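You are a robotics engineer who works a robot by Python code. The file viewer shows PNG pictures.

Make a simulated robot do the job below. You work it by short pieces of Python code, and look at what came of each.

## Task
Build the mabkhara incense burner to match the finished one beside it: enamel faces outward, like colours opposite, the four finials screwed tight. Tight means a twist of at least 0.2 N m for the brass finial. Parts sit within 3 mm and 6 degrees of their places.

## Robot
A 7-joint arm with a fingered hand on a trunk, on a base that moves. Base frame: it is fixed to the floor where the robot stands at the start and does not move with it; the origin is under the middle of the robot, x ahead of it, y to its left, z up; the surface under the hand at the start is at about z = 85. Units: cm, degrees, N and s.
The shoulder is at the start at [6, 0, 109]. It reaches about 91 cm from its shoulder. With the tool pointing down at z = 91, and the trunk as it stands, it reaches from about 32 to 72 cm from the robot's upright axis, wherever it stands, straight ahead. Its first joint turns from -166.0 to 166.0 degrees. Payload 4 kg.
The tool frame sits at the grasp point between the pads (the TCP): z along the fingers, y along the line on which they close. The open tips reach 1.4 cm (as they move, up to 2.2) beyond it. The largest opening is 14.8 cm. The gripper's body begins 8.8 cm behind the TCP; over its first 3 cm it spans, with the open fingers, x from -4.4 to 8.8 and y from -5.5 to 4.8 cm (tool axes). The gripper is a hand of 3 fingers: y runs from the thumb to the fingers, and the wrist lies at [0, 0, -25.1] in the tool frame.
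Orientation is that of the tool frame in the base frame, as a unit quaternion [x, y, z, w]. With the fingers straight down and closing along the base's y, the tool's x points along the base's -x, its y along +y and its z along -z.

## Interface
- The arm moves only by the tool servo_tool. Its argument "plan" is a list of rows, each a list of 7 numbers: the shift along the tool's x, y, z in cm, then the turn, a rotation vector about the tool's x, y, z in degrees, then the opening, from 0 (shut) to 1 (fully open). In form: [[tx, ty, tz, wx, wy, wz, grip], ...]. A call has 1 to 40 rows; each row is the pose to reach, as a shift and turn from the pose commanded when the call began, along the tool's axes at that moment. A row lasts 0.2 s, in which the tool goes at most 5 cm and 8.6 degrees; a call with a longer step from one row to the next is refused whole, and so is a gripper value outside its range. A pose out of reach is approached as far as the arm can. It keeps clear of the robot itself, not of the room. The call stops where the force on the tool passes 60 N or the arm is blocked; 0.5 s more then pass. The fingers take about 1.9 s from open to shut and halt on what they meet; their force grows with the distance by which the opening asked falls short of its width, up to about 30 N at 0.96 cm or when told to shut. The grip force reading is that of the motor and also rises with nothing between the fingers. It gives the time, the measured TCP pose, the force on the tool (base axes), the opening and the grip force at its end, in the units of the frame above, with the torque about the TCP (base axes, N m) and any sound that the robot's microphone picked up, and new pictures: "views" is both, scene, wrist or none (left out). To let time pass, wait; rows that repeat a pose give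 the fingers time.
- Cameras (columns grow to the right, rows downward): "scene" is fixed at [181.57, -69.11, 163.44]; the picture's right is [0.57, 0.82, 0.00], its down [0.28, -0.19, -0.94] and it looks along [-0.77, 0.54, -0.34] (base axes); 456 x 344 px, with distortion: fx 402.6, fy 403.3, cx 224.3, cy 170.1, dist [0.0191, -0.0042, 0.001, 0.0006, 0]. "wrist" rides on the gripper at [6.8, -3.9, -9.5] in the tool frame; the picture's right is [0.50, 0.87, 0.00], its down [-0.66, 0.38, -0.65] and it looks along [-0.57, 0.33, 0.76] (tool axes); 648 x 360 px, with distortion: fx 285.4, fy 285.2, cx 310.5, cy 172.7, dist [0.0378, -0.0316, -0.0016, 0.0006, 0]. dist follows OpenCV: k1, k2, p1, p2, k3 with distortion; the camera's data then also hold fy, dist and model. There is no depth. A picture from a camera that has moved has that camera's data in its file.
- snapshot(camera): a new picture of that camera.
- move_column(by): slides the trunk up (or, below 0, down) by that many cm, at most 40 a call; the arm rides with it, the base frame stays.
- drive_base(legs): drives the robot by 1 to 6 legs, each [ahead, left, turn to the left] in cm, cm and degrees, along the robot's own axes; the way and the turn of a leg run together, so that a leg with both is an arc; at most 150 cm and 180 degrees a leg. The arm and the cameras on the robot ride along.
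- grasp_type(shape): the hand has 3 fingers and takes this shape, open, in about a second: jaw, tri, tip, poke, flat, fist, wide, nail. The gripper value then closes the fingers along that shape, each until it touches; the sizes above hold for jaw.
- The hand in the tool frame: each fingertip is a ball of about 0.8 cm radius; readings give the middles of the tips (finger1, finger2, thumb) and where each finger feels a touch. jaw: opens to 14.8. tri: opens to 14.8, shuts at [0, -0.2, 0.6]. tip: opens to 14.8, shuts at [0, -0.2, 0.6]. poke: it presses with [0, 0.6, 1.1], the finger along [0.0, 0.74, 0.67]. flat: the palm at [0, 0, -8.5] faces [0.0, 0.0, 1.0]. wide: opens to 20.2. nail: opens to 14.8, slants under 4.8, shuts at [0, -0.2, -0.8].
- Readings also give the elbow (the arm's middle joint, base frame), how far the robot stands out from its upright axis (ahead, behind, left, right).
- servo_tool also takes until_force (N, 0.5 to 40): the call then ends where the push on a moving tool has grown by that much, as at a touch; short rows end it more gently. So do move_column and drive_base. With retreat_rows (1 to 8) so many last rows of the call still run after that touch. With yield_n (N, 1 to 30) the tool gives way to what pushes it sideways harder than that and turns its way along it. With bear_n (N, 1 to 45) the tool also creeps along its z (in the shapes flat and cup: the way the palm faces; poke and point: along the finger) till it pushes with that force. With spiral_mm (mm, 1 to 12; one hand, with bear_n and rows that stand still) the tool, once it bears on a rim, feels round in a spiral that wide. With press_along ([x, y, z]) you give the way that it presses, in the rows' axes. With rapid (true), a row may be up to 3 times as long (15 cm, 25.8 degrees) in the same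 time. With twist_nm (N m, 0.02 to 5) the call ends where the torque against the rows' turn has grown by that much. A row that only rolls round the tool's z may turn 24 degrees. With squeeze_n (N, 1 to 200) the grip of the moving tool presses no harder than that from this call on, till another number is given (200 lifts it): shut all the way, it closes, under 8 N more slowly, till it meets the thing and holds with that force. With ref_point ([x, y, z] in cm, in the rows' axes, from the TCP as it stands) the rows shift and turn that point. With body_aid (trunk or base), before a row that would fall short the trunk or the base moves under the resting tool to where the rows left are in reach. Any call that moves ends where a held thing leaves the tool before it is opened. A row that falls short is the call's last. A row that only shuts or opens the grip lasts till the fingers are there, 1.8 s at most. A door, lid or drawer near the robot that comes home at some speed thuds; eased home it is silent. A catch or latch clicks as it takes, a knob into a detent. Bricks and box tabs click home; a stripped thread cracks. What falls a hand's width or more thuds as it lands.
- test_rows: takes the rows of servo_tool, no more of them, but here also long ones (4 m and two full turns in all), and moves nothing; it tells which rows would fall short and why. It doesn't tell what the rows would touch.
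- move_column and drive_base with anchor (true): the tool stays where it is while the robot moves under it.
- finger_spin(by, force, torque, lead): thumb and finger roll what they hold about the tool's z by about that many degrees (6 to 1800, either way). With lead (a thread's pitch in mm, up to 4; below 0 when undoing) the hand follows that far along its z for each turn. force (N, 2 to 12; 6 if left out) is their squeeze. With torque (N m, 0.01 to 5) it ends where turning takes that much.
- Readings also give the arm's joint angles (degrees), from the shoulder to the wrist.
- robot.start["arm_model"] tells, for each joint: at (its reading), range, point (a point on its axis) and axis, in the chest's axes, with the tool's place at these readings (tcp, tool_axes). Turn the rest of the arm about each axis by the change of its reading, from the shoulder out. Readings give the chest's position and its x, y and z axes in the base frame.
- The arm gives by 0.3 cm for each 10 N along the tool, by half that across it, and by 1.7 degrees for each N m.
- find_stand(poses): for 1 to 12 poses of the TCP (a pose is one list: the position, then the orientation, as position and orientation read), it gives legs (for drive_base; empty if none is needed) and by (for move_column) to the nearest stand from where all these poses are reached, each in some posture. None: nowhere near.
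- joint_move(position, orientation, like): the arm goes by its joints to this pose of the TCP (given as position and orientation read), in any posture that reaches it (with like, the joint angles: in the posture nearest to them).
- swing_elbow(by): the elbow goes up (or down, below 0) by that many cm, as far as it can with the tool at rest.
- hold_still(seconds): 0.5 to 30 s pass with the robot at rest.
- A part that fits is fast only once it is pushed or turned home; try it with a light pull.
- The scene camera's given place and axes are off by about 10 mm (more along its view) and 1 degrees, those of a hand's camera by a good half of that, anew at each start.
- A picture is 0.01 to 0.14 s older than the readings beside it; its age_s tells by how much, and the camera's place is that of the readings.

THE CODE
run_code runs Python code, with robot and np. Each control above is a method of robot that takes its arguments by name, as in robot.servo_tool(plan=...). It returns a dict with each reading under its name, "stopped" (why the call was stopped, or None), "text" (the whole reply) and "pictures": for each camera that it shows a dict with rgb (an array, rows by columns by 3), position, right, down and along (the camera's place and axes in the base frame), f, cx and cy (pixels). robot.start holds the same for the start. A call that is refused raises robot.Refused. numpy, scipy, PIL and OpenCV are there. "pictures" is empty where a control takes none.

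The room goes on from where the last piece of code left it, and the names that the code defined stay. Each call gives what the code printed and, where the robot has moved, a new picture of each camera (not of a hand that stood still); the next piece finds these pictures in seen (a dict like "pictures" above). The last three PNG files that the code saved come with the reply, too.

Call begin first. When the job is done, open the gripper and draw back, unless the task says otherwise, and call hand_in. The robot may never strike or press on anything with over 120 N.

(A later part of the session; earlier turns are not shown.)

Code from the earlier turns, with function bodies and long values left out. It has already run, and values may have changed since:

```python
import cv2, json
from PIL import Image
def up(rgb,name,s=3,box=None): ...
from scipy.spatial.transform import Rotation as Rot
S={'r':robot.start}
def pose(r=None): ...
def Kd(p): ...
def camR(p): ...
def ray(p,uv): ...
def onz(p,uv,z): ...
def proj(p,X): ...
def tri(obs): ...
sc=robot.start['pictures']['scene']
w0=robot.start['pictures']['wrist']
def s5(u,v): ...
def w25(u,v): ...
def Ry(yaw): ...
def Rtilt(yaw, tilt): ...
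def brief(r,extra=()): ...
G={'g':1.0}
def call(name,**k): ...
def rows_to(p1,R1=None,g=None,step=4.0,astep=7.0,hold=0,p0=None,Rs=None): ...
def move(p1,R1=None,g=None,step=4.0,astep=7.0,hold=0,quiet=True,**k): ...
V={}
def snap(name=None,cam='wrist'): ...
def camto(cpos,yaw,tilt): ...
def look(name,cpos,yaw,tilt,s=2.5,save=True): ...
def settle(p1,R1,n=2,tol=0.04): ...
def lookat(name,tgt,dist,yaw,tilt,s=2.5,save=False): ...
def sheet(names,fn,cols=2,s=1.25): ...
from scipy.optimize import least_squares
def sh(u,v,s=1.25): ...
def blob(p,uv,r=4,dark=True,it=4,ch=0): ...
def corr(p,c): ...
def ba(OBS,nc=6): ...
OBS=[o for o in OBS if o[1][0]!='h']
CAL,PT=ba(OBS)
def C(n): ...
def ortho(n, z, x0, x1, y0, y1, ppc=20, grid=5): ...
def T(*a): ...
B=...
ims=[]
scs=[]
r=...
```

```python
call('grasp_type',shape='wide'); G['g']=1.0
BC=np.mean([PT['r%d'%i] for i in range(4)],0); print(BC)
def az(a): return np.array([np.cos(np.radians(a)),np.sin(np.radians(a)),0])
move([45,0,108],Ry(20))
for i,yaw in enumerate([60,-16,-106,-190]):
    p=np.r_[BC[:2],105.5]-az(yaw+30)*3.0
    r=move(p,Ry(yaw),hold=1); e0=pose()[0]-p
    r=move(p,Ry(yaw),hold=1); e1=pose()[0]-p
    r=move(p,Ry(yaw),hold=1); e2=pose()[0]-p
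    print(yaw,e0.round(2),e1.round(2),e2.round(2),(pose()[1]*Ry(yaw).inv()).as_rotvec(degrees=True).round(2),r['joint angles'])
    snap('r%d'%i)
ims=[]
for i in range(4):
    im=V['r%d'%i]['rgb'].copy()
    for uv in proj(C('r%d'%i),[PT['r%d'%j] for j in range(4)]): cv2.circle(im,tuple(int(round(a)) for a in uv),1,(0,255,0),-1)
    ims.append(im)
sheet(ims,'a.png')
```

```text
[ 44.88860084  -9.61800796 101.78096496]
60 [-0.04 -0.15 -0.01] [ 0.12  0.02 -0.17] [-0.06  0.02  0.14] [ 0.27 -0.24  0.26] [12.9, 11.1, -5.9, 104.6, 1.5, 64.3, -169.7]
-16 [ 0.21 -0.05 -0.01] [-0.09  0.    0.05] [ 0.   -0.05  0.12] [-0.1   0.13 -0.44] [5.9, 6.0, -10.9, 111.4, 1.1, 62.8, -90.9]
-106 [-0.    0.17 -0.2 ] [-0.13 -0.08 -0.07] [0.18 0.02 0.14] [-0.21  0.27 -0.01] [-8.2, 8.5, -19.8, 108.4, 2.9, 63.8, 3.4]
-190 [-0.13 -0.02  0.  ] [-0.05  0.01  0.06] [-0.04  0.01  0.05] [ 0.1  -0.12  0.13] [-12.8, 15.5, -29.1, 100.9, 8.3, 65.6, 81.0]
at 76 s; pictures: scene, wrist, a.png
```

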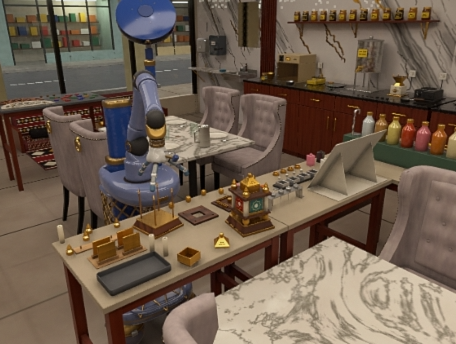

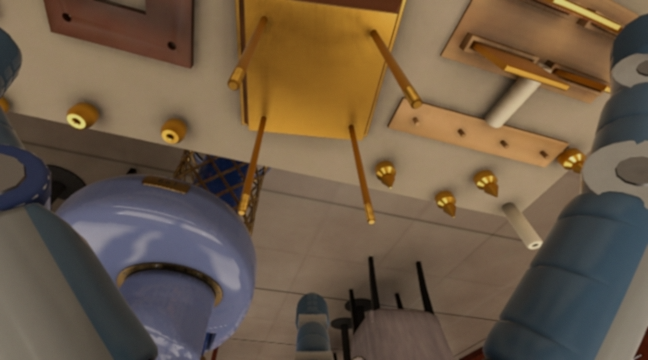

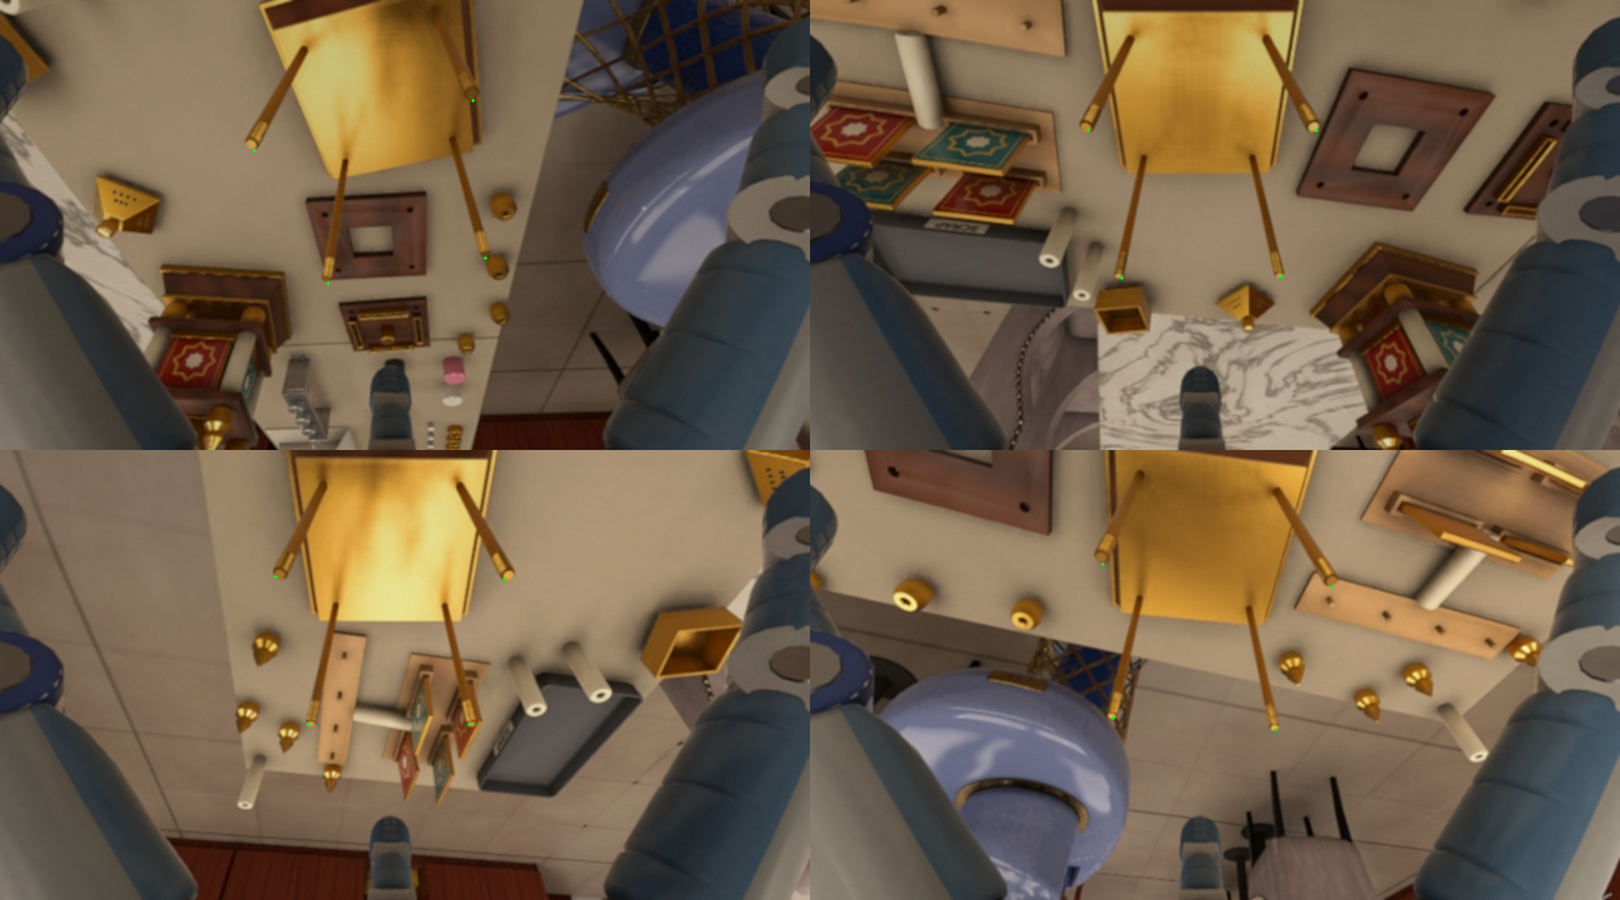

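```python
def crop(rgb,c,half=14,s=7):
    n=2*half*s
    return cv2.warpAffine(rgb,np.array([[s,0,n/2-s*c[0]],[0,s,n/2-s*c[1]]],float),(n,n),flags=cv2.INTER_CUBIC)
CT={}
rows=[]
for i in range(4):
    row=[]
    for j,uv in enumerate(proj(C('r%d'%i),[PT['r%d'%j] for j in range(4)])):
        CT[i,j]=uv; t=crop(V['r%d'%i]['rgb'],uv,15,10); cv2.circle(t,(150,150),2,(0,255,0),-1); row.append(t)
    rows.append(np.hstack(row))
Image.fromarray(np.vstack(rows)).save('a.png')
# repeatability
def gray(p): return cv2.cvtColor(p['rgb'],cv2.COLOR_RGB2GRAY).astype(np.float32)
ref=snap(); p0,Rr=pose()
feat=[(77,120),(172,134),(416,103),(171,45)]
def track(a,b,uv,h=10):
    A=gray(a);Bm=gray(b)
    pts=np.array([uv],np.float32).reshape(-1,1,2)
    q,st,er=cv2.calcOpticalFlowPyrLK(A.astype(np.uint8),Bm.astype(np.uint8),pts,None,winSize=(15,15),maxLevel=2)
    return (q-pts).reshape(-1,2)
X=[onz(C(ref),[f],z)[0] for f,z in zip(feat,[87.3,87.3,101.7,86])]
for d in [(0,0,0),(0,0,0),(0.1,0,0),(0.1,0,0),(0.1,0,0),(-0.1,0,0),(-0.1,0,0),(-0.1,0,0),(0,0,0.3),(0,0,-0.3)]:
    r=call('servo_tool',plan=[[d[0],d[1],d[2],0,0,0,1.0]]*2)
    q=snap(); p,R=pose()
    meas=track(ref,q,feat); pred=proj(C(q),X)-np.array(feat)
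    print(d,Rr.inv().apply(p-p0).round(2),(Rr.inv()*R).as_rotvec(degrees=True).round(2),'meas',meas[[0,2]].round(1).tolist(),'pred',pred[[0,2]].round(1).tolist())
```

```text
(0, 0, 0) [0. 0. 0.] [0. 0. 0.] meas [[0.0, -0.0], [-0.0, -0.10000000149011612]] pred [[-0.0, -0.0], [-0.0, -0.0]]
(0, 0, 0) [0. 0. 0.] [0. 0. 0.] meas [[0.10000000149011612, -0.0], [-0.0, -0.10000000149011612]] pred [[-0.0, -0.0], [-0.0, -0.0]]
(0.1, 0, 0) [ 0.04 -0.14  0.18] [0. 0. 0.] meas [[-0.5, 0.6000000238418579], [-1.899999976158142, 1.100000023841858]] pred [[-1.0, 0.7], [-4.1, 1.8]]
(0.1, 0, 0) [ 0.21 -0.1   0.22] [0. 0. 0.] meas [[-1.100000023841858, 1.100000023841858], [-3.5999999046325684, 2.0999999046325684]] pred [[-4.1, 1.8], [-7.4, 4.2]]
(0.1, 0, 0) [0.32 0.26 0.08] [0. 0. 0.] meas [[-2.5999999046325684, 1.100000023841858], [-7.5, 2.0999999046325684]] pred [[-3.3, 0.5], [-9.6, 1.5]]
(-0.1, 0, 0) [ 0.01  0.12 -0.  ] [0. 0. 0.] meas [[-1.5, 0.6000000238418579], [-4.699999809265137, 0.699999988079071]] pred [[-1.9, 0.8], [-5.7, 1.8]]
(-0.1, 0, 0) [0.07 0.03 0.05] [0. 0. 0.] meas [[-0.8999999761581421, 0.30000001192092896], [-2.5, 0.10000000149011612]] pred [[-1.0, 0.3], [-5.1, 0.2]]
(-0.1, 0, 0) [-0.09 -0.07  0.21] [0. 0. 0.] meas [[-0.6000000238418579, -0.0], [-0.4000000059604645, -0.30000001192092896]] pred [[-1.3, -0.3], [-4.8, -1.4]]
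(0, 0, 0.3) [-0.   -0.07  0.41] [0. 0. 0.] meas [[-2.5999999046325684, 1.100000023841858], [1.100000023841858, 1.7999999523162842]] pred [[-4.1, 2.1], [-2.0, 5.3]]
(0, 0, -0.3) [-0.05  0.04  0.06] [0. 0. 0.] meas [[-0.8999999761581421, -0.30000001192092896], [-0.4000000059604645, -0.8999999761581421]] pred [[-1.6, 0.2], [-1.9, -0.4]]
at 81 s; pictures: scene, wrist, a.png
```

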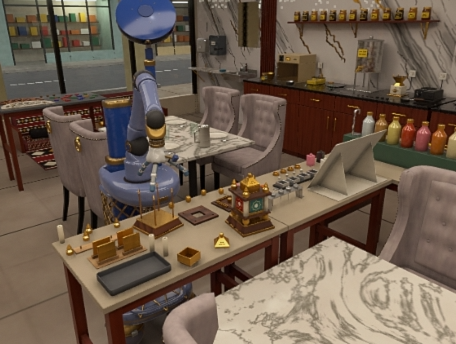

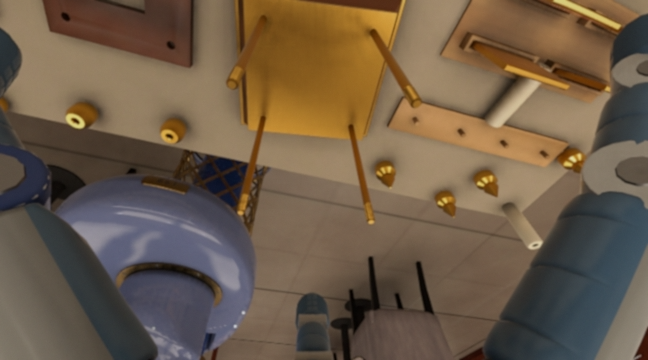

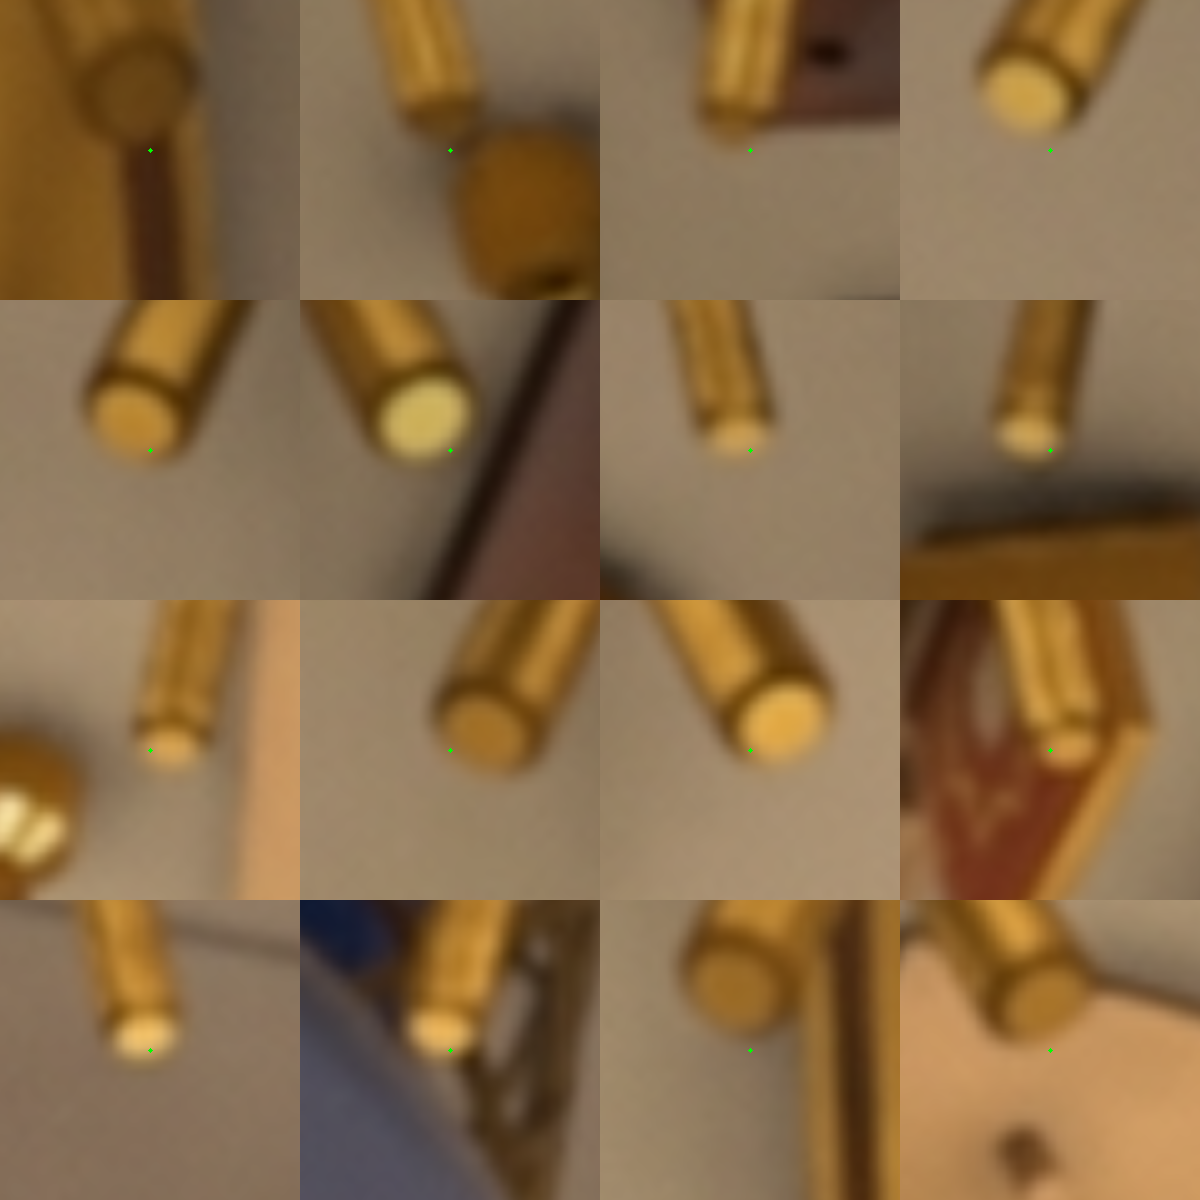

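```python
picks={(0,0):(138,95),(0,1):(444,120),(0,2):(738,127),(0,3):(1025,97),
(1,0):(133,421),(1,1):(425,419),(1,2):(737,436),(1,3):(1028,437),
(2,0):(170,747),(2,1):(485,732),(2,2):(782,722),(2,3):(1068,747),
(3,0):(145,1036),(3,1):(440,1032),(3,2):(738,987),(3,3):(1043,1001)}
for (i,j),(u,v) in picks.items():
    OBS.append(('r%d'%i,'r%d'%j,CT[i,j]+np.array([u-300*j-150,v-300*i-150])/10))
# add holes / beads / column tops that show in the newer views
for j,l in enumerate([[('b1',(425,160)),('v3',(452,202)),('v2',(946,108))],[('b1',(713,118)),('v2',(1151,77)),('b2',(1094,250))],[('b1',(1015,36)),('v3',(827,126)),('v2',(1364,23)),('b2',(1125,435))],[('b1',(1240,154)),('v3',(980,197)),('b2',(1042,558))]]):
    for n,uv in l: OBS.append((n,'b%d'%j,np.array(w25(*uv))))
for n,ids in {'b1':[0,1,2,3,4,5],'b2':[0,1,2,3,4,7],'m1':[2,3],'m2':[1,2,4,7],'m3':[1,2,4,7],'r0':[0,3],'r1':[0,1,2,3],'r3':[0,3]}.items():
    for j in ids:
        uv=proj(C(n),PT['h%d'%j])[0]; b=blob(V[n],uv,5 if j<4 else 3.5,it=5)
        if b is not None and np.linalg.norm(b-uv)<3: OBS.append((n,'h%d'%j,b))
        else: print('skip',n,j)
def corr2(p,c,d):
    q=corr(p,c); q['position']=q['position']+d[:3]
    if len(d)>3:
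        R2=Rot.from_rotvec(np.radians(d[3:6])).as_matrix()@camR(q); q['right'],q['down'],q['along']=R2.T
    return q
def ba2(OBS,nc=6):
    ids=sorted({o[1] for o in OBS}); ids=[i for i in ids if sum(o[1]==i for o in OBS)>1]
    OB=[o for o in OBS if o[1] in ids]; vs=sorted({o[0] for o in OB})
    Xi=np.array([tri([(C(o[0]),o[2]) for o in OB if o[1]==i])[0] for i in ids])
    idx={n:[k for k,o in enumerate(OB) if o[0]==n] for n in vs}
    pid=np.array([ids.index(o[1]) for o in OB]); UV=np.array([o[2] for o in OB])
    def res(x):
        c=x[:nc];D=x[nc:nc+6*len(vs)].reshape(-1,6);X=x[nc+6*len(vs):].reshape(-1,3)
        out=np.zeros_like(UV)
        for k,n in enumerate(vs): out[idx[n]]=proj(corr2(V[n],c,D[k]),X[pid[idx[n]]])-UV[idx[n]]
        return np.r_[out.ravel()/0.25,c/1.0,(D[:,:3]/0.09).ravel(),(D[:,3:]/0.04).ravel()]
    s=least_squares(res,np.r_[CAL[:6],np.zeros(nc-6),np.zeros(6*len(vs)),Xi.ravel()],loss='soft_l1',f_scale=2.0)
    r=res(s.x)[:UV.size].reshape(-1,2)*0.25
    cov=np.linalg.inv(s.jac.T@s.jac)
    print('cal',s.x[:nc].round(3),'sd',np.sqrt(np.diag(cov))[:nc].round(3),'rms',r.std().round(3))
    D=s.x[nc:nc+6*len(vs)].reshape(-1,6)
    for k,n in enumerate(vs): print(n,D[k].round(2),r[idx[n]].std().round(2))
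    return s.x[:nc],dict(zip(ids,s.x[nc+6*len(vs):].reshape(-1,3))),dict(zip(vs,D))
CAL,PT,DV=ba2(OBS)
for k,v in PT.items(): print(k,v.round(2))
def C(n):
    if isinstance(n,str): return corr2(V[n],CAL,DV.get(n,np.zeros(3)))
    return corr2(n,CAL,n.get('dv',np.zeros(3)))
for s_ in 'r','h':
    P=[PT[s_+str(i)] for i in range(4)]
    print([round(np.linalg.norm(P[i]-P[(i+1)%4]),3) for i in range(4)])
```

```text
skip r3 3
cal [-0.168 -0.155 -0.361  0.109  0.25   0.422] sd [0.038 0.073 0.097 0.058 0.051 0.065] rms 0.192
b1 [ 0.07 -0.01  0.03 -0.01 -0.02  0.07] 0.22
b2 [ 0.02 -0.05  0.    0.02  0.01 -0.03] 0.26
c1 [ 0.05  0.01 -0.04 -0.01 -0.01  0.05] 0.15
c2 [ 0.03 -0.01 -0.09 -0.    0.   -0.02] 0.13
c3 [-0.04 -0.03  0.02  0.    0.   -0.  ] 0.13
c4 [ 0.01  0.06 -0.07  0.01 -0.    0.02] 0.12
c6 [ 0.03  0.02  0.09 -0.01 -0.    0.02] 0.15
m1 [-0.02 -0.02  0.04 -0.01  0.    0.  ] 0.12
m2 [ 0.02 -0.01  0.03  0.01  0.   -0.01] 0.12
m3 [ 0.   -0.03 -0.02 -0.01  0.   -0.01] 0.09
r0 [ 0.    0.09 -0.02  0.01  0.01 -0.03] 0.17
r1 [0.02 0.04 0.01 0.03 0.02 0.02] 0.21
r2 [-0.13  0.   -0.03  0.    0.01  0.02] 0.16
r3 [ 0.   -0.07  0.   -0.   -0.05 -0.01] 0.22
v1 [-0.05  0.04  0.01  0.    0.01 -0.  ] 0.12
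v2 [-0.11 -0.02  0.01 -0.06  0.01 -0.03] 0.29
v3 [ 0.05  0.02  0.14  0.   -0.   -0.02] 0.13
w0 [ 0.   -0.04 -0.11 -0.   -0.01  0.01] 0.24
b0 [32.61  3.06 87.42]
b1 [31.26 12.75 87.34]
b2 [28.98 22.48 87.51]
b3 [32.51 30.53 87.32]
c0 [ 61.84 -20.12  92.19]
c1 [ 66.55 -16.99  92.19]
h0 [42.33  3.87 85.99]
h1 [41.69 13.05 85.96]
h2 [50.85 13.68 85.98]
h3 [51.49  4.51 85.98]
h4 [40.73 21.9  85.87]
h5 [39.62 31.02 85.86]
h6 [48.76 32.14 85.79]
h7 [49.85 22.97 85.83]
r0 [ 41.55 -15.19 101.86]
r1 [ 39.43  -6.23 101.86]
r2 [ 48.34  -4.12 101.84]
r3 [ 50.5  -13.03 101.86]
[np.float64(9.205), np.float64(9.164), np.float64(9.173), np.float64(9.201)]
[np.float64(9.205), np.float64(9.187), np.float64(9.192), np.float64(9.183)]
at 81 s; pictures: none, as the robot has not moved
```

```python
# camera pose in tool frame, from the given data
Ms=[];Ts=[]
for n in V:
    p,R=V[n]['tcp']; Ms.append(R.inv()*Rot.from_matrix(camR(V[n]))); Ts.append(R.inv().apply(V[n]['position']-p))
Rm=Rot.concatenate(Ms).mean(); Tm=np.mean(Ts,0)
print(Tm,np.std(Ts,0),np.std([(Rm.inv()*m).as_rotvec(degrees=True) for m in Ms],0))
ref=snap(); p0,Rr=pose()
feat=[(77,120),(172,134),(416,103),(171,45),(535,245),(445,203),(330,262),(425,270)]
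X=[onz(C(ref),[f],z)[0] for f,z in zip(feat,[87.3,87.3,101.7,86,92.2,87,0,0])]
def fitrel(ref,q,feat,X):
    m=np.array(feat)+track(ref,q,feat)
    c0=C(ref)
    def res(d):
        Rn=Rr*Rot.from_rotvec(d[3:],degrees=True); pn=p0+Rr.apply(d[:3])
        qq=dict(c0); dR=Rn*Rr.inv()
        qq['position']=pn+dR.apply(c0['position']-p0); M=dR.as_matrix()@camR(c0); qq['right'],qq['down'],qq['along']=M.T
        return (proj(qq,X)-m).ravel()
    s=least_squares(res,np.zeros(6),loss='soft_l1',f_scale=.3); return s.x
for d in [(0,0,0,0,0,1),(0,0,0,0,0,1),(0,0,0,0,0,-2),(0,0,0,1,0,0),(0,0,0,-1,0,0),(0,0,0,0,0.3,0),(0,0,0,0,-0.3,0),(0.5,0,0,0,0,0),(-0.5,0,0,0,0,0)]:
    r=call('servo_tool',plan=[list(d)+[1.0]]*2)
    q=snap(); p,R=pose()
    print(d,Rr.inv().apply(p-p0).round(2),(Rr.inv()*R).as_rotvec(degrees=True).round(2),'vision',fitrel(ref,q,feat,X).round(2),r['joint angles'])
```

```text
[ 6.81616336 -3.89382954 -9.45620101] [0.10399615 0.09246721 0.12048526] [0.07680874 0.08266979 0.09765097]
(0, 0, 0, 0, 0, 1) [ 0.05  0.05 -0.03] [-0.11  0.13  1.15] vision [ 0.   -0.   -0.12  0.05  0.11  0.99] [-12.9, 15.4, -29.3, 100.9, 8.3, 65.7, 81.9]
(0, 0, 0, 0, 0, 1) [0.06 0.04 0.  ] [-0.12  0.01  1.95] vision [ 0.01 -0.01 -0.1   0.03  0.13  2.04] [-13.0, 15.5, -29.4, 100.9, 8.4, 65.6, 82.9]
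(0, 0, 0, 0, 0, -2) [0.13 0.05 0.05] [-0.12 -0.1   0.34] vision [ 0.08 -0.01 -0.02 -0.06 -0.02  0.26] [-12.7, 15.6, -29.1, 100.8, 8.4, 65.6, 81.2]
(0, 0, 0, 1, 0, 0) [0.17 0.05 0.07] [0.81 0.05 0.34] vision [ 0.09 -0.   -0.05  0.87  0.15  0.21] [-12.1, 15.7, -29.0, 100.8, 9.3, 65.7, 80.2]
(0, 0, 0, -1, 0, 0) [ 0.17 -0.13  0.21] [-0.22  0.13  0.23] vision [ 0.14  0.01  0.04 -0.16  0.04  0.32] [-12.8, 15.7, -29.1, 100.8, 8.2, 65.5, 81.3]
(0, 0, 0, 0, 0.3, 0) [ 0.17 -0.09  0.21] [-0.33  0.14  0.23] vision [ 0.12  0.05  0.02 -0.13  0.2   0.27] [-12.8, 15.7, -29.1, 100.8, 8.2, 65.4, 81.3]
(0, 0, 0, 0, -0.3, 0) [0.   0.03 0.11] [-0.33  0.14  0.23] vision [ 0.05 -0.03 -0.03 -0.19  0.11  0.27] [-12.9, 15.5, -29.1, 100.9, 8.0, 65.5, 81.5]
(0.5, 0, 0, 0, 0, 0) [0.72 0.09 0.05] [-0.34  0.03  0.23] vision [ 0.57  0.03  0.02 -0.21 -0.04  0.28] [-12.5, 16.4, -29.0, 99.8, 8.5, 65.9, 81.1]
(-0.5, 0, 0, 0, 0, 0) [ 0.01 -0.11 -0.11] [-0.21  0.25  0.23] vision [ 0.01 -0.04 -0.11 -0.24  0.16  0.22] [-12.9, 15.3, -29.1, 101.0, 8.0, 65.5, 81.5]
at 86 s; pictures: scene, wrist
```

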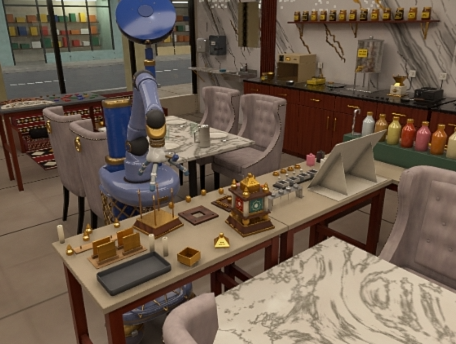

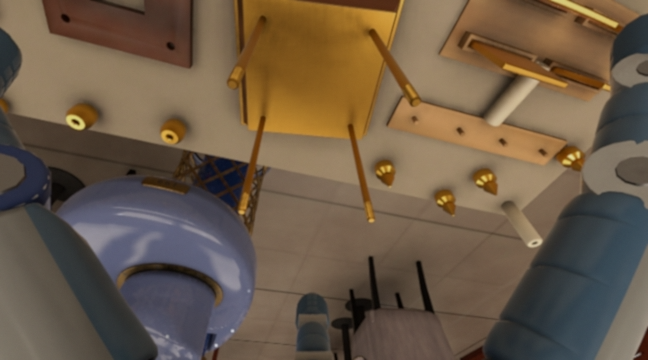

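```python
# calibrated camera in the tool frame
CT_R=Rm*Rot.from_rotvec(CAL[3:6],degrees=True); CT_p=Tm+Rm.apply(CAL[:3])
def camat(p,R):
    M=(R*CT_R).as_matrix(); return dict(position=np.array(p,float)+R.apply(CT_p),right=M[:,0],down=M[:,1],along=M[:,2],f=w0['f'],fy=w0['fy'],cx=w0['cx'],cy=w0['cy'],dist=w0['dist'])
TC=camat([0,0,0],Rot.identity()); print(CT_p)
def onplane(c,uv,n,d):
    v=ray(c,[uv])[0]; o=c['position']; return o+v*(d-o@n)/(v@n)
for nm,uvs in [('tip.3',[(128,164),(227,136)]),('tip.03',[(185,181),(272,154)]),('nail.3',[(90,164),(188,121)]),('nail.03',[(153,167),(245,145)]),('open',[(76,163),(94,81)])]:
    print(nm,[onplane(TC,uv,np.array([1,0,0.]),0.95).round(1) for uv in uvs])
# filtered pose
EST={'p':pose()[0],'R':pose()[1],'var':0.08**2}
def _upd(r,row=None):
    p,R=pose(r)
    if row is not None and not r['stopped']:
        pp=EST['p']+EST['R'].apply(row[:3]); var=EST['var']+0.035**2+(0.004*np.linalg.norm(row[:3]))**2+(0.004*np.linalg.norm(row[3:6]))**2
        if np.linalg.norm(pp-p)>0.4: pp=p;var=1e3
    else: pp=p;var=1e3
    k=var/(var+0.075**2); EST['p']=pp+k*(p-pp); EST['var']=(1-k)*var; EST['R']=R; EST['fresh']=True
def call(name,**k):
    r=getattr(robot,name)(**k)
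    if 'position' in r and r['position'] is not None:
        S['r']=r
        if name=='servo_tool' and not any(a in k for a in('bear_n','yield_n','ref_point')): _upd(r,np.array(k['plan'][-1],float))
        elif name in('grasp_type','hold_still'): pass
        else: _upd(r)
    return r
def cur(): return EST['p'].copy(),EST['R']
def rows_to(p1,R1=None,g=None,step=4.0,astep=7.0,hold=0):
    p,R=cur()
    if g is None: g=G['g']
    d=R.inv().apply(np.array(p1,float)-p); w=np.zeros(3) if R1 is None else (R.inv()*R1).as_rotvec(degrees=True)
    n=int(max(1,np.ceil(np.linalg.norm(d)/step),np.ceil(np.linalg.norm(w)/astep)))
    rows=[list(map(float,np.r_[d*(i+1)/n,w*(i+1)/n,g])) for i in range(n)]
    return rows+[rows[-1]]*hold
class Short(Exception): pass
def move(p1,R1=None,g=None,step=4.0,astep=7.0,hold=0,quiet=True,soft=False,**k):
    if g is not None: G['g']=g
    p1=np.array(p1,float)
    for it in range(8):
        rows=rows_to(p1,R1,g,step,astep,hold)
        r=call('servo_tool',plan=rows[:40],**k)
        if r['stopped'] or len(rows)<=40: break
    e=np.linalg.norm(cur()[0]-p1)
    if not quiet: brief(r)
    if (r['stopped'] or e>0.7) and not (k.get('until_force') or soft):
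        print(r['text']); raise Short('%s err %.2f'%(r['stopped'],e))
    return r
def rel(d,**k): return move(cur()[0]+np.array(d,float),None,**k)
def yaw_now():
    M=cur()[1].as_matrix(); return float(np.degrees(np.arctan2(-M[0,1],M[1,1])))
def goto(p1,yaw,**k):
    # tool down; turns the way that keeps joint 7 in range
    p,R=cur(); j7=S['r']['joint angles'][6]; y0=yaw_now()
    dazi=np.degrees(np.arctan2(p1[1],p1[0]-6)-np.arctan2(p[1],p[0]-6))
    d=(yaw-y0+180)%360-180
    c=sorted([d,d-360,d+360],key=lambda x:(max(0,abs(j7-x+dazi)-160),abs(x)))[0]
    n=int(np.ceil(abs(c)/150)) or 1
    for i in range(1,n+1): r=move(p+(np.array(p1,float)-p)*i/n,Ry(y0+c*i/n),**k)
    return r
def snap(name=None,cam='wrist'):
    r=robot.snapshot(camera=cam); q=r['pictures'][cam]
    if cam=='wrist':
        if EST.get('fresh'):
            Rc=Rot.from_matrix(camR(q))*Rm.inv(); EST['R']=Rot.concatenate([EST['R'],Rc]).mean()
            pc=q['position']-EST['R'].apply(Tm); k=EST['var']/(EST['var']+0.075**2)
            EST['p']=EST['p']+k*(pc-EST['p']); EST['var']*=(1-k); EST['fresh']=False
        q['tcp']=cur(); q['est']=True; q['tips']=S['r'].get('fingertips')
    if name: V[name]=q
    return q
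def C(n):
    q=V[n] if isinstance(n,str) else n
    if q.get('est'):
        c=camat(*q.get('fix',q['tcp'])); c['rgb']=q['rgb']; return c
    return corr2(q,CAL,DV.get(n,np.zeros(3)) if isinstance(n,str) else np.zeros(3))
def test(p1,R1):
    p,R=cur(); row=list(map(float,np.r_[R.inv().apply(np.array(p1)-p),(R.inv()*R1).as_rotvec(degrees=True),G['g']]))
    return robot.test_rows(plan=[row])['text']
call('grasp_type',shape='tip'); G['g']=0.3
move(cur()[0]+[0,0,3],None,g=0.3)
goto([36,10,106],-84); brief(S['r'])
for j in range(4): print(j,test(np.r_[PT['b%d'%j][:2],86.8],Ry(-84)))
```

```text
[ 7.03800009 -4.21622796 -9.62789554]
tip.3 [array([ 1. , -5.8, -4.1]), array([ 1. , -3.9, -1.4])]
tip.03 [array([ 1. , -4.5, -4. ]), array([ 1. , -2.3, -1.3])]
nail.3 [array([ 1. , -6.5, -4.5]), array([ 1. , -5.2, -1.5])]
nail.03 [array([ 1. , -5.3, -3.9]), array([ 1. , -3.3, -1.5])]
open [array([ 1. , -6.7, -4.6]), array([ 1. , -7.9, -1.5])]
{'t': 92.1, 'position': [35.87, 9.89, 106.04], 'contact_force': [0.3, 0.6, -0.3], 'torque': [-0.01, 0.04, 0.04], 'grip_width': 4.47, 'grip_force': 0.0, 'stopped': None, 'yaw': -83.7, 'zaxis': [-0.0, 0.006, -1.0], 'J': [-28.0, -4.3, -9.6, 121.8, -0.5, 62.5, 12.4]}
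0 every row is in reach
fingertips at the last pose, as now bent (base frame): [[33.8, 5.7, 86.1], [34.3, 0.5, 86.2], [29.6, 2.7, 86.2]]
1 every row is in reach
fingertips at the last pose, as now bent (base frame): [[32.5, 15.4, 86.1], [33.0, 10.2, 86.1], [28.3, 12.4, 86.1]]
2 every row is in reach
fingertips at the last pose, as now bent (base frame): [[30.3, 25.2, 86.1], [30.8, 20.0, 86.1], [26.0, 22.1, 86.1]]
3 every row is in reach
fingertips at the last pose, as now bent (base frame): [[33.8, 33.2, 86.0], [34.4, 28.0, 86.1], [29.6, 30.2, 86.1]]
at 92 s; pictures: scene, wrist
```

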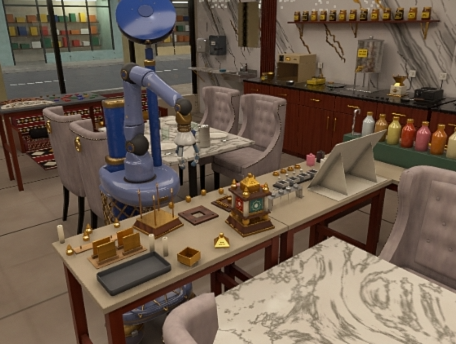

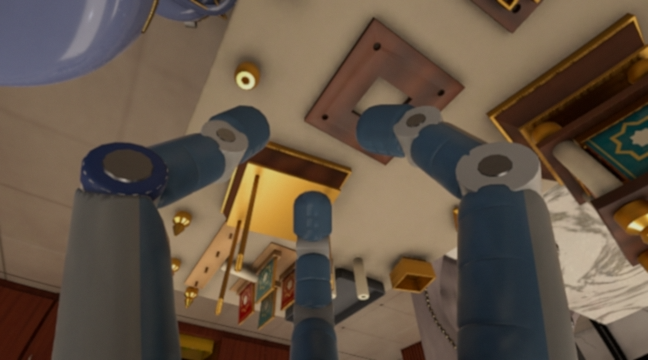

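```python
def mark(q,pts,col=(0,255,0),im=None,s=1):
    c=C(q); im=c['rgb'].copy() if im is None else im
    for uv in proj(c,pts): cv2.circle(im,(int(round(((uv[0]+.5)*s-.5)*16)),int(round(((uv[1]+.5)*s-.5)*16))),int(1.5*16),col,-1,cv2.LINE_AA,4)
    return im
def circle(c,r,n=16):
    a=np.linspace(0,2*np.pi,n,endpoint=False); return np.array(c,float)+np.c_[r*np.cos(a),r*np.sin(a),0*a]
def show(q,fn='a.png',pts=None,box=(170,60,460,290),s=4,pts2=None):
    c=C(q); im=cv2.resize(c['rgb'],None,fx=s,fy=s,interpolation=cv2.INTER_CUBIC)
    if pts is not None: mark(q,pts,im=im,s=s)
    if pts2 is not None: mark(q,pts2,(255,0,255),im=im,s=s)
    im=im[int(box[1]*s):int(box[3]*s),int(box[0]*s):int(box[2]*s)]
    if fn: Image.fromarray(im).save(fn)
    return im
b=PT['b0']
move([b[0],b[1],100],Ry(-84)); move([b[0],b[1],90.5],Ry(-84),hold=1)
q=snap('g0'); print(cur()[0]); show(q,pts=np.r_[circle(b,0.35,8),circle(b,0.9)])
```

```text
[32.65371447  2.98061811 90.45652754]
at 94 s; pictures: scene, wrist, a.png
```

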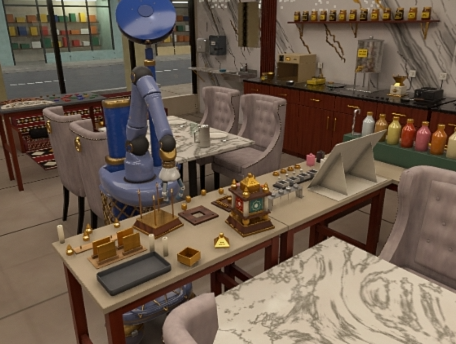

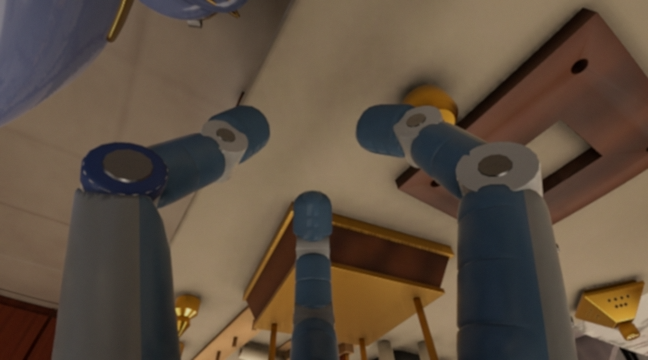

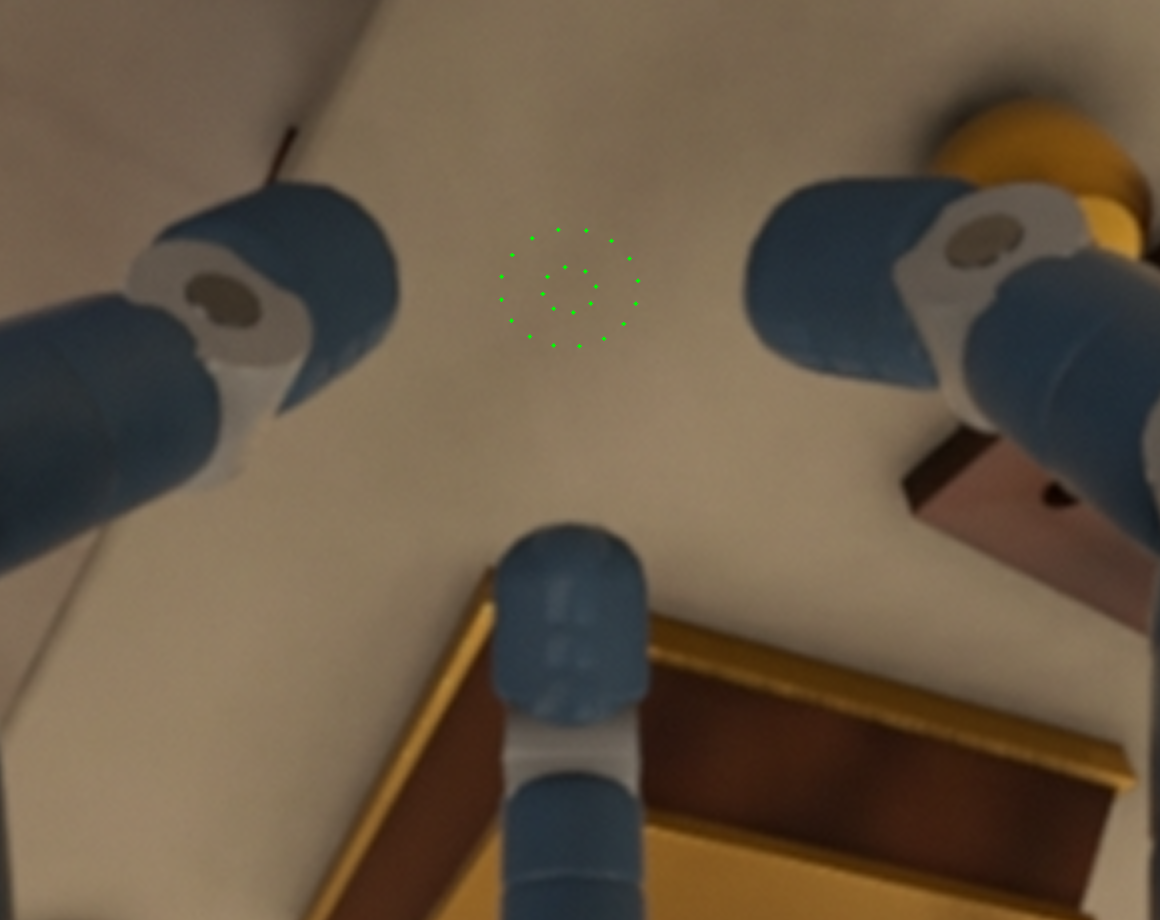

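```python
print('now',onz(C('g0'),[(432,112)],86.2))
print('r3',onz(C('r3'),[(172,136),(76,121)],87.4))
move([b[0],b[1],100],Ry(-84))
goto([38,14,104],-30,g=1.0,hold=1)
q=snap('t1'); show(q,pts=[PT['b%d'%j] for j in range(4)]+[PT['h%d'%j] for j in range(8)],box=(0,0,648,360),s=2.5)
up(np.vstack([sc['rgb'][170:250,120:260],snap(cam='scene')['rgb'][170:250,120:260]]),'b.png',7)
```

```text
now [[37.61028513  7.25183948 86.2       ]]
r3 [[32.65840817  2.9177528  87.4       ]
 [31.14120714 12.79280567 87.4       ]]
at 97 s; pictures: scene, wrist, a.png, b.png
```

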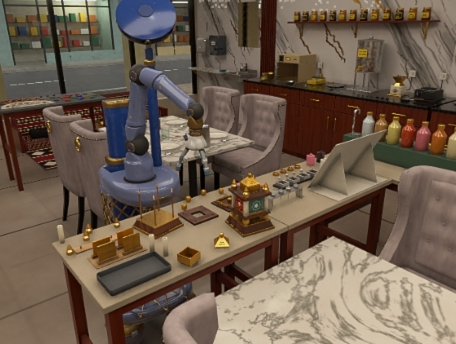

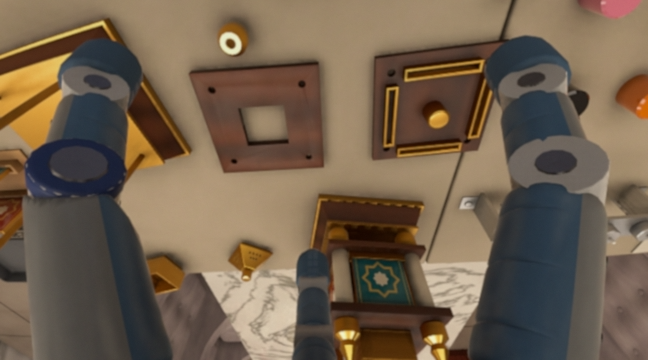

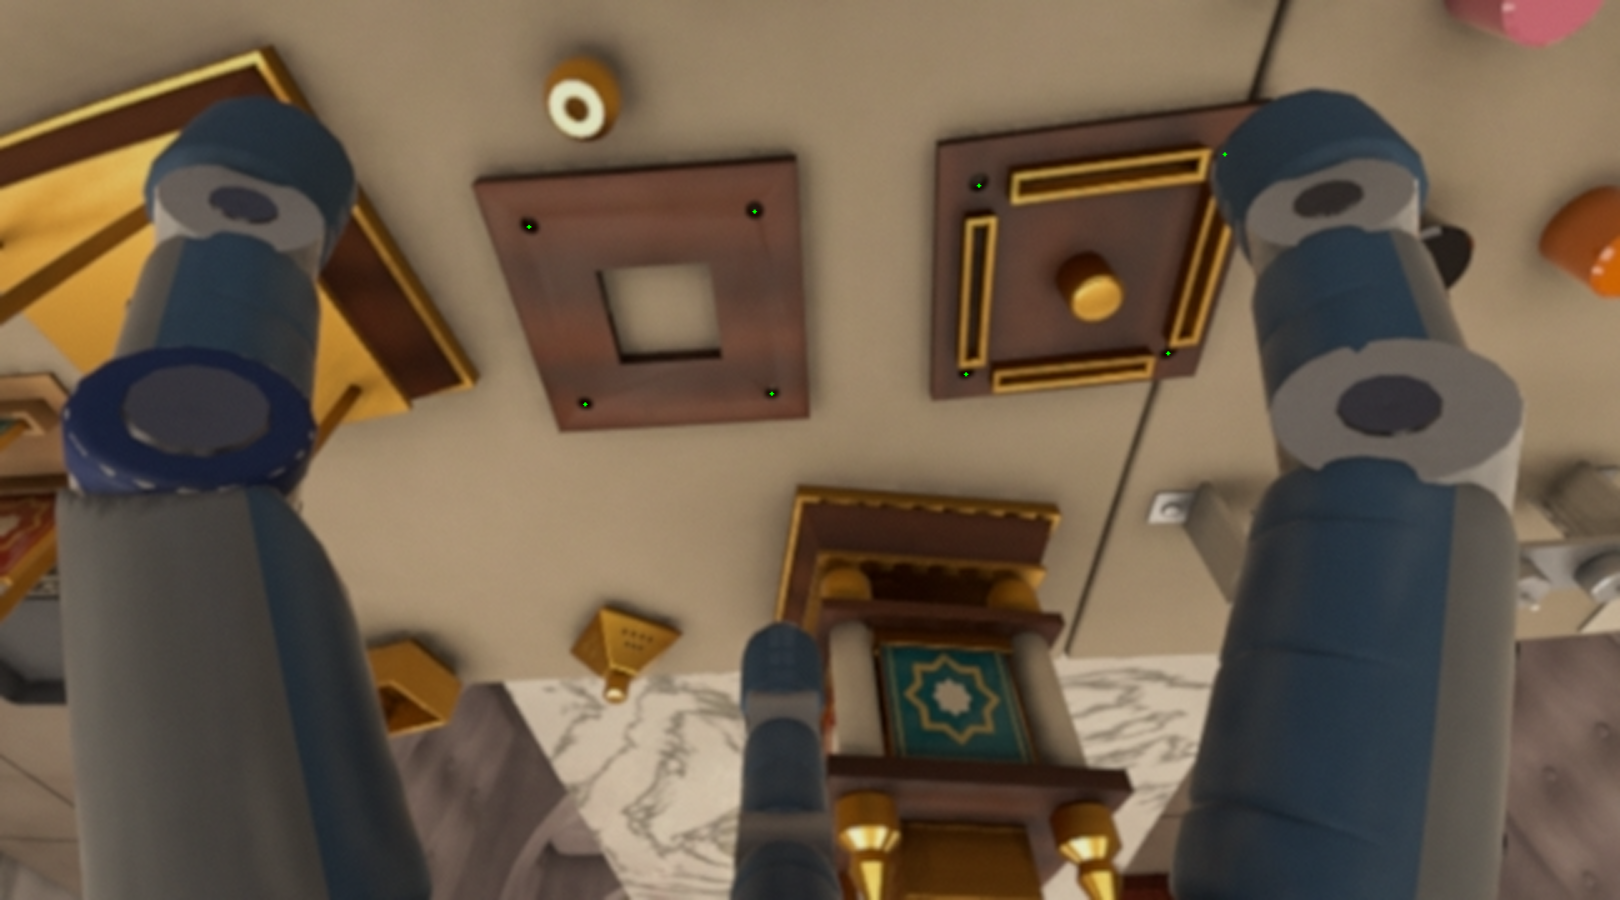

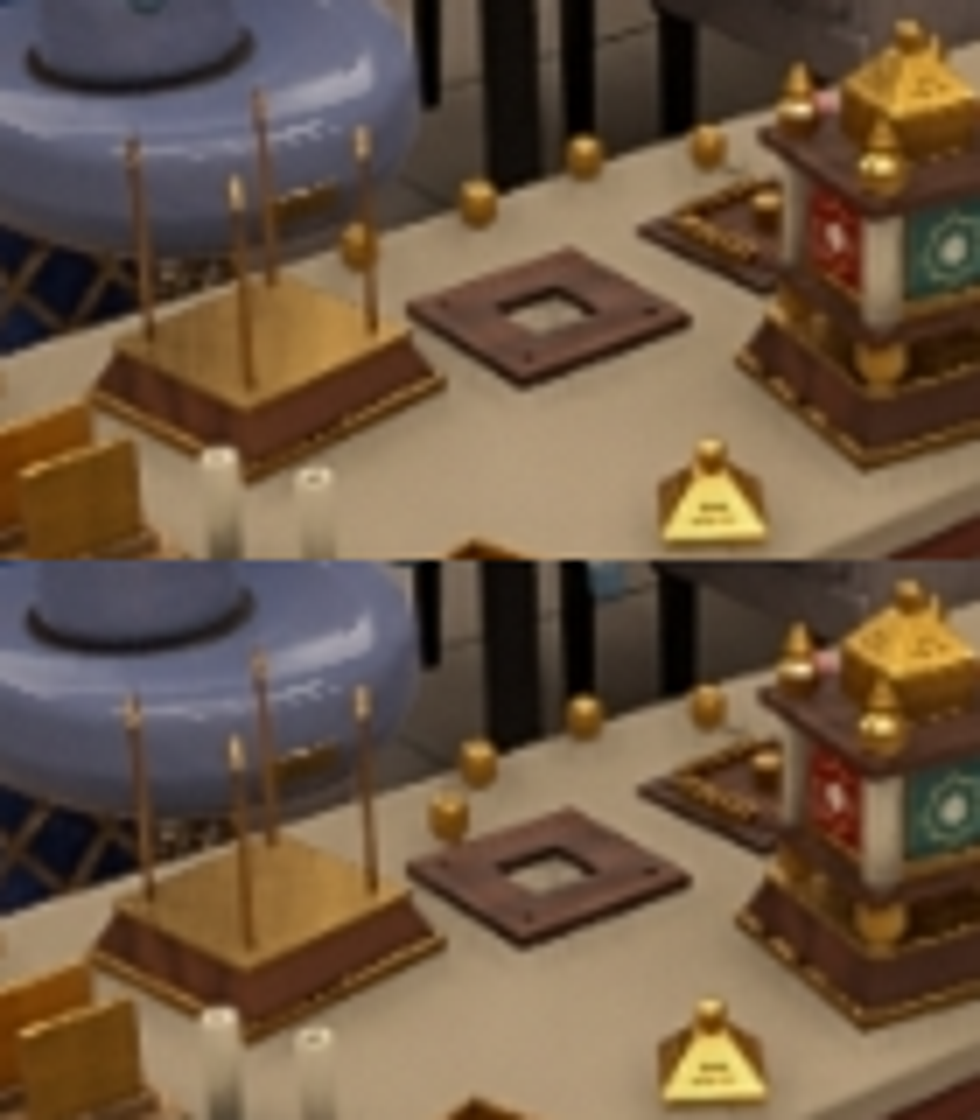

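```python
b=onz(C('t1'),[w25(576,108)],87.4)[0]; print(b)
goto([b[0],b[1],100],-84,g=0.3); move([b[0],b[1],90.5],Ry(-84),hold=1)
q=snap('g0'); print(cur()[0]); show(q,pts=np.r_[circle(b,0.35,8),circle(b,0.9)],s=3)
```

```text
[37.38980484  7.0121275  87.4       ]
[37.49469312  7.01978059 90.69380937]
at 101 s; pictures: scene, wrist, a.png
```

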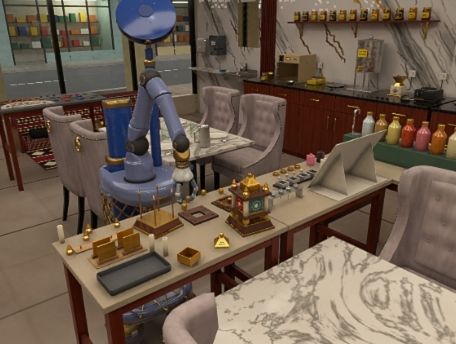

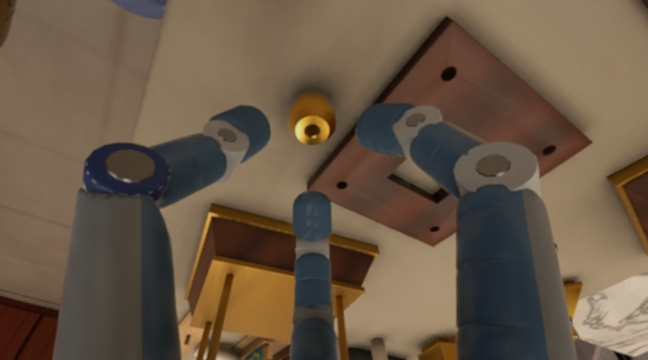

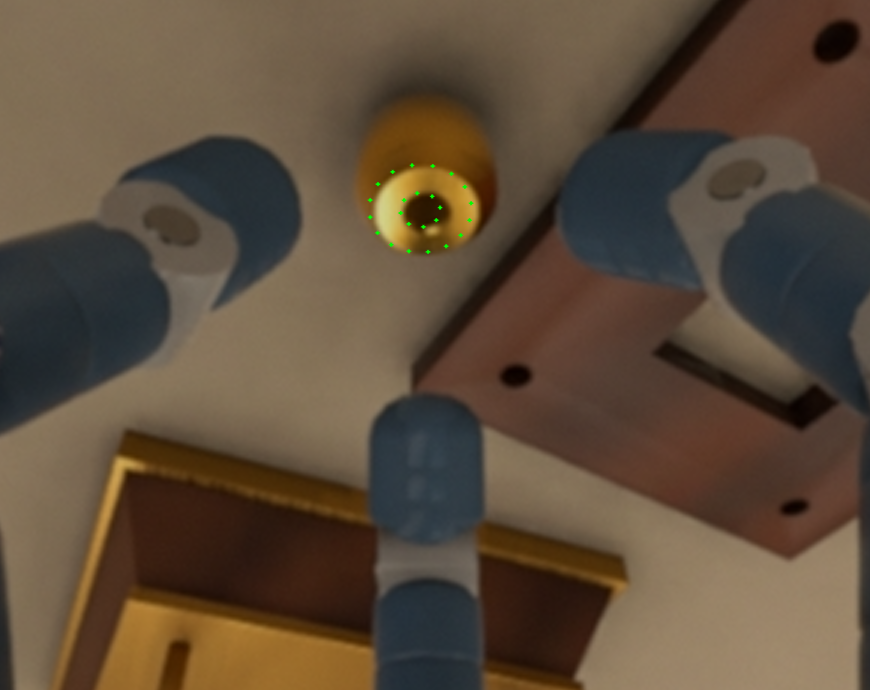

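```python
def px(u,v,s=3,box=(170,60)): return ((u+.5)/s-.5+box[0],(v+.5)/s-.5+box[1])
b=onz(C('g0'),[px(427,210)],87.4)[0]; print(b)
def shut(n=10,g=0.0,reps=2):
    G['g']=g
    return call('servo_tool',plan=[[0,0,0,0,0,0,g]]*reps,squeeze_n=n)
def info(r=None):
    r=r or S['r']
    print('p',cur()[0].round(2),'F',r.get('mean force',r['contact_force']),'T',r['torque'],'w',r['grip_width'],'gf',r['grip_force'],'tips',r['fingertips'],'stop',r['stopped'],{k:v for k,v in r.items() if 'touch' in k or 'sound' in k or 'heard' in k})
move([b[0],b[1],89.5],None,g=0.26)
r=move([b[0],b[1],86.8],None,step=1,until_force=4); info()
r=shut(10); print(r['text'])
q=snap('h0')
rel([0,0,3],step=1); r=rel([0,0,3],hold=3); info()
q=snap('h1'); show(q,s=4)
```

```text
[37.49403549  7.08257755 87.4       ]
p [37.45  7.09 86.77] F [0.7, -0.2, 0.7] T [0.0, 0.01, 0.02] w 3.83 gf 0.0 tips [[2.39, 1.36, 0.61], [-2.42, 1.46, 0.59], [-0.03, -2.67, 0.6]] stop None {}
t: 104.0
position: [37.37, 7.08, 86.72]
orientation: [0.668, 0.745, 0.0, 0.002]
contact_force: [-0.4, -0.8, 0.6]
mean force: [-0.09, 0.11, 0.05]
torque: [0.03, -0.02, -0.02]
grip_width: 2.05
grip_force: 10.3
shape: tip
fingertips: [[1.49, 0.99, 0.69], [-1.74, 0.98, 0.68], [-0.02, -1.58, 0.51]]
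touch: [[1.07, 0.76, 0.57], [-1.32, 0.65, 0.65], [0.09, -1.01, 0.6]]
joint angles: [-26.5, 20.2, -14.9, 134.8, 11.3, 26.0, -4.0]
elbow: [19.64, 5.87, 139.17]
joints allow a turn about the tool's z of: [230.0, -240.0]
trunk travel left (down, up): [-52.5, 6.5]
robot x, y, heading: [-0.24, -0.27, 0.2]
stands out: [42.2, 28.5, 30.8, 26.1]
chest position: [0.1, -0.03, 108.98]
chest axes: [[1.0, 0.0, -0.0001], [0.0, 1.0, -0.0001], [0.0001, 0.0001, 1.0]]
p [37.26  7.11 92.71] F [-0.01, -0.11, -0.36] T [-0.01, -0.01, -0.01] w 2.04 gf 10.4 tips [[1.49, 0.99, 0.69], [-1.74, 0.98, 0.68], [-0.02, -1.58, 0.51]] stop None {'touch': [[0.95, 0.8, 0.54], [-1.32, 0.71, 0.6], [0.04, -0.99, 0.5]]}
at 106 s; pictures: scene, wrist, a.png
```

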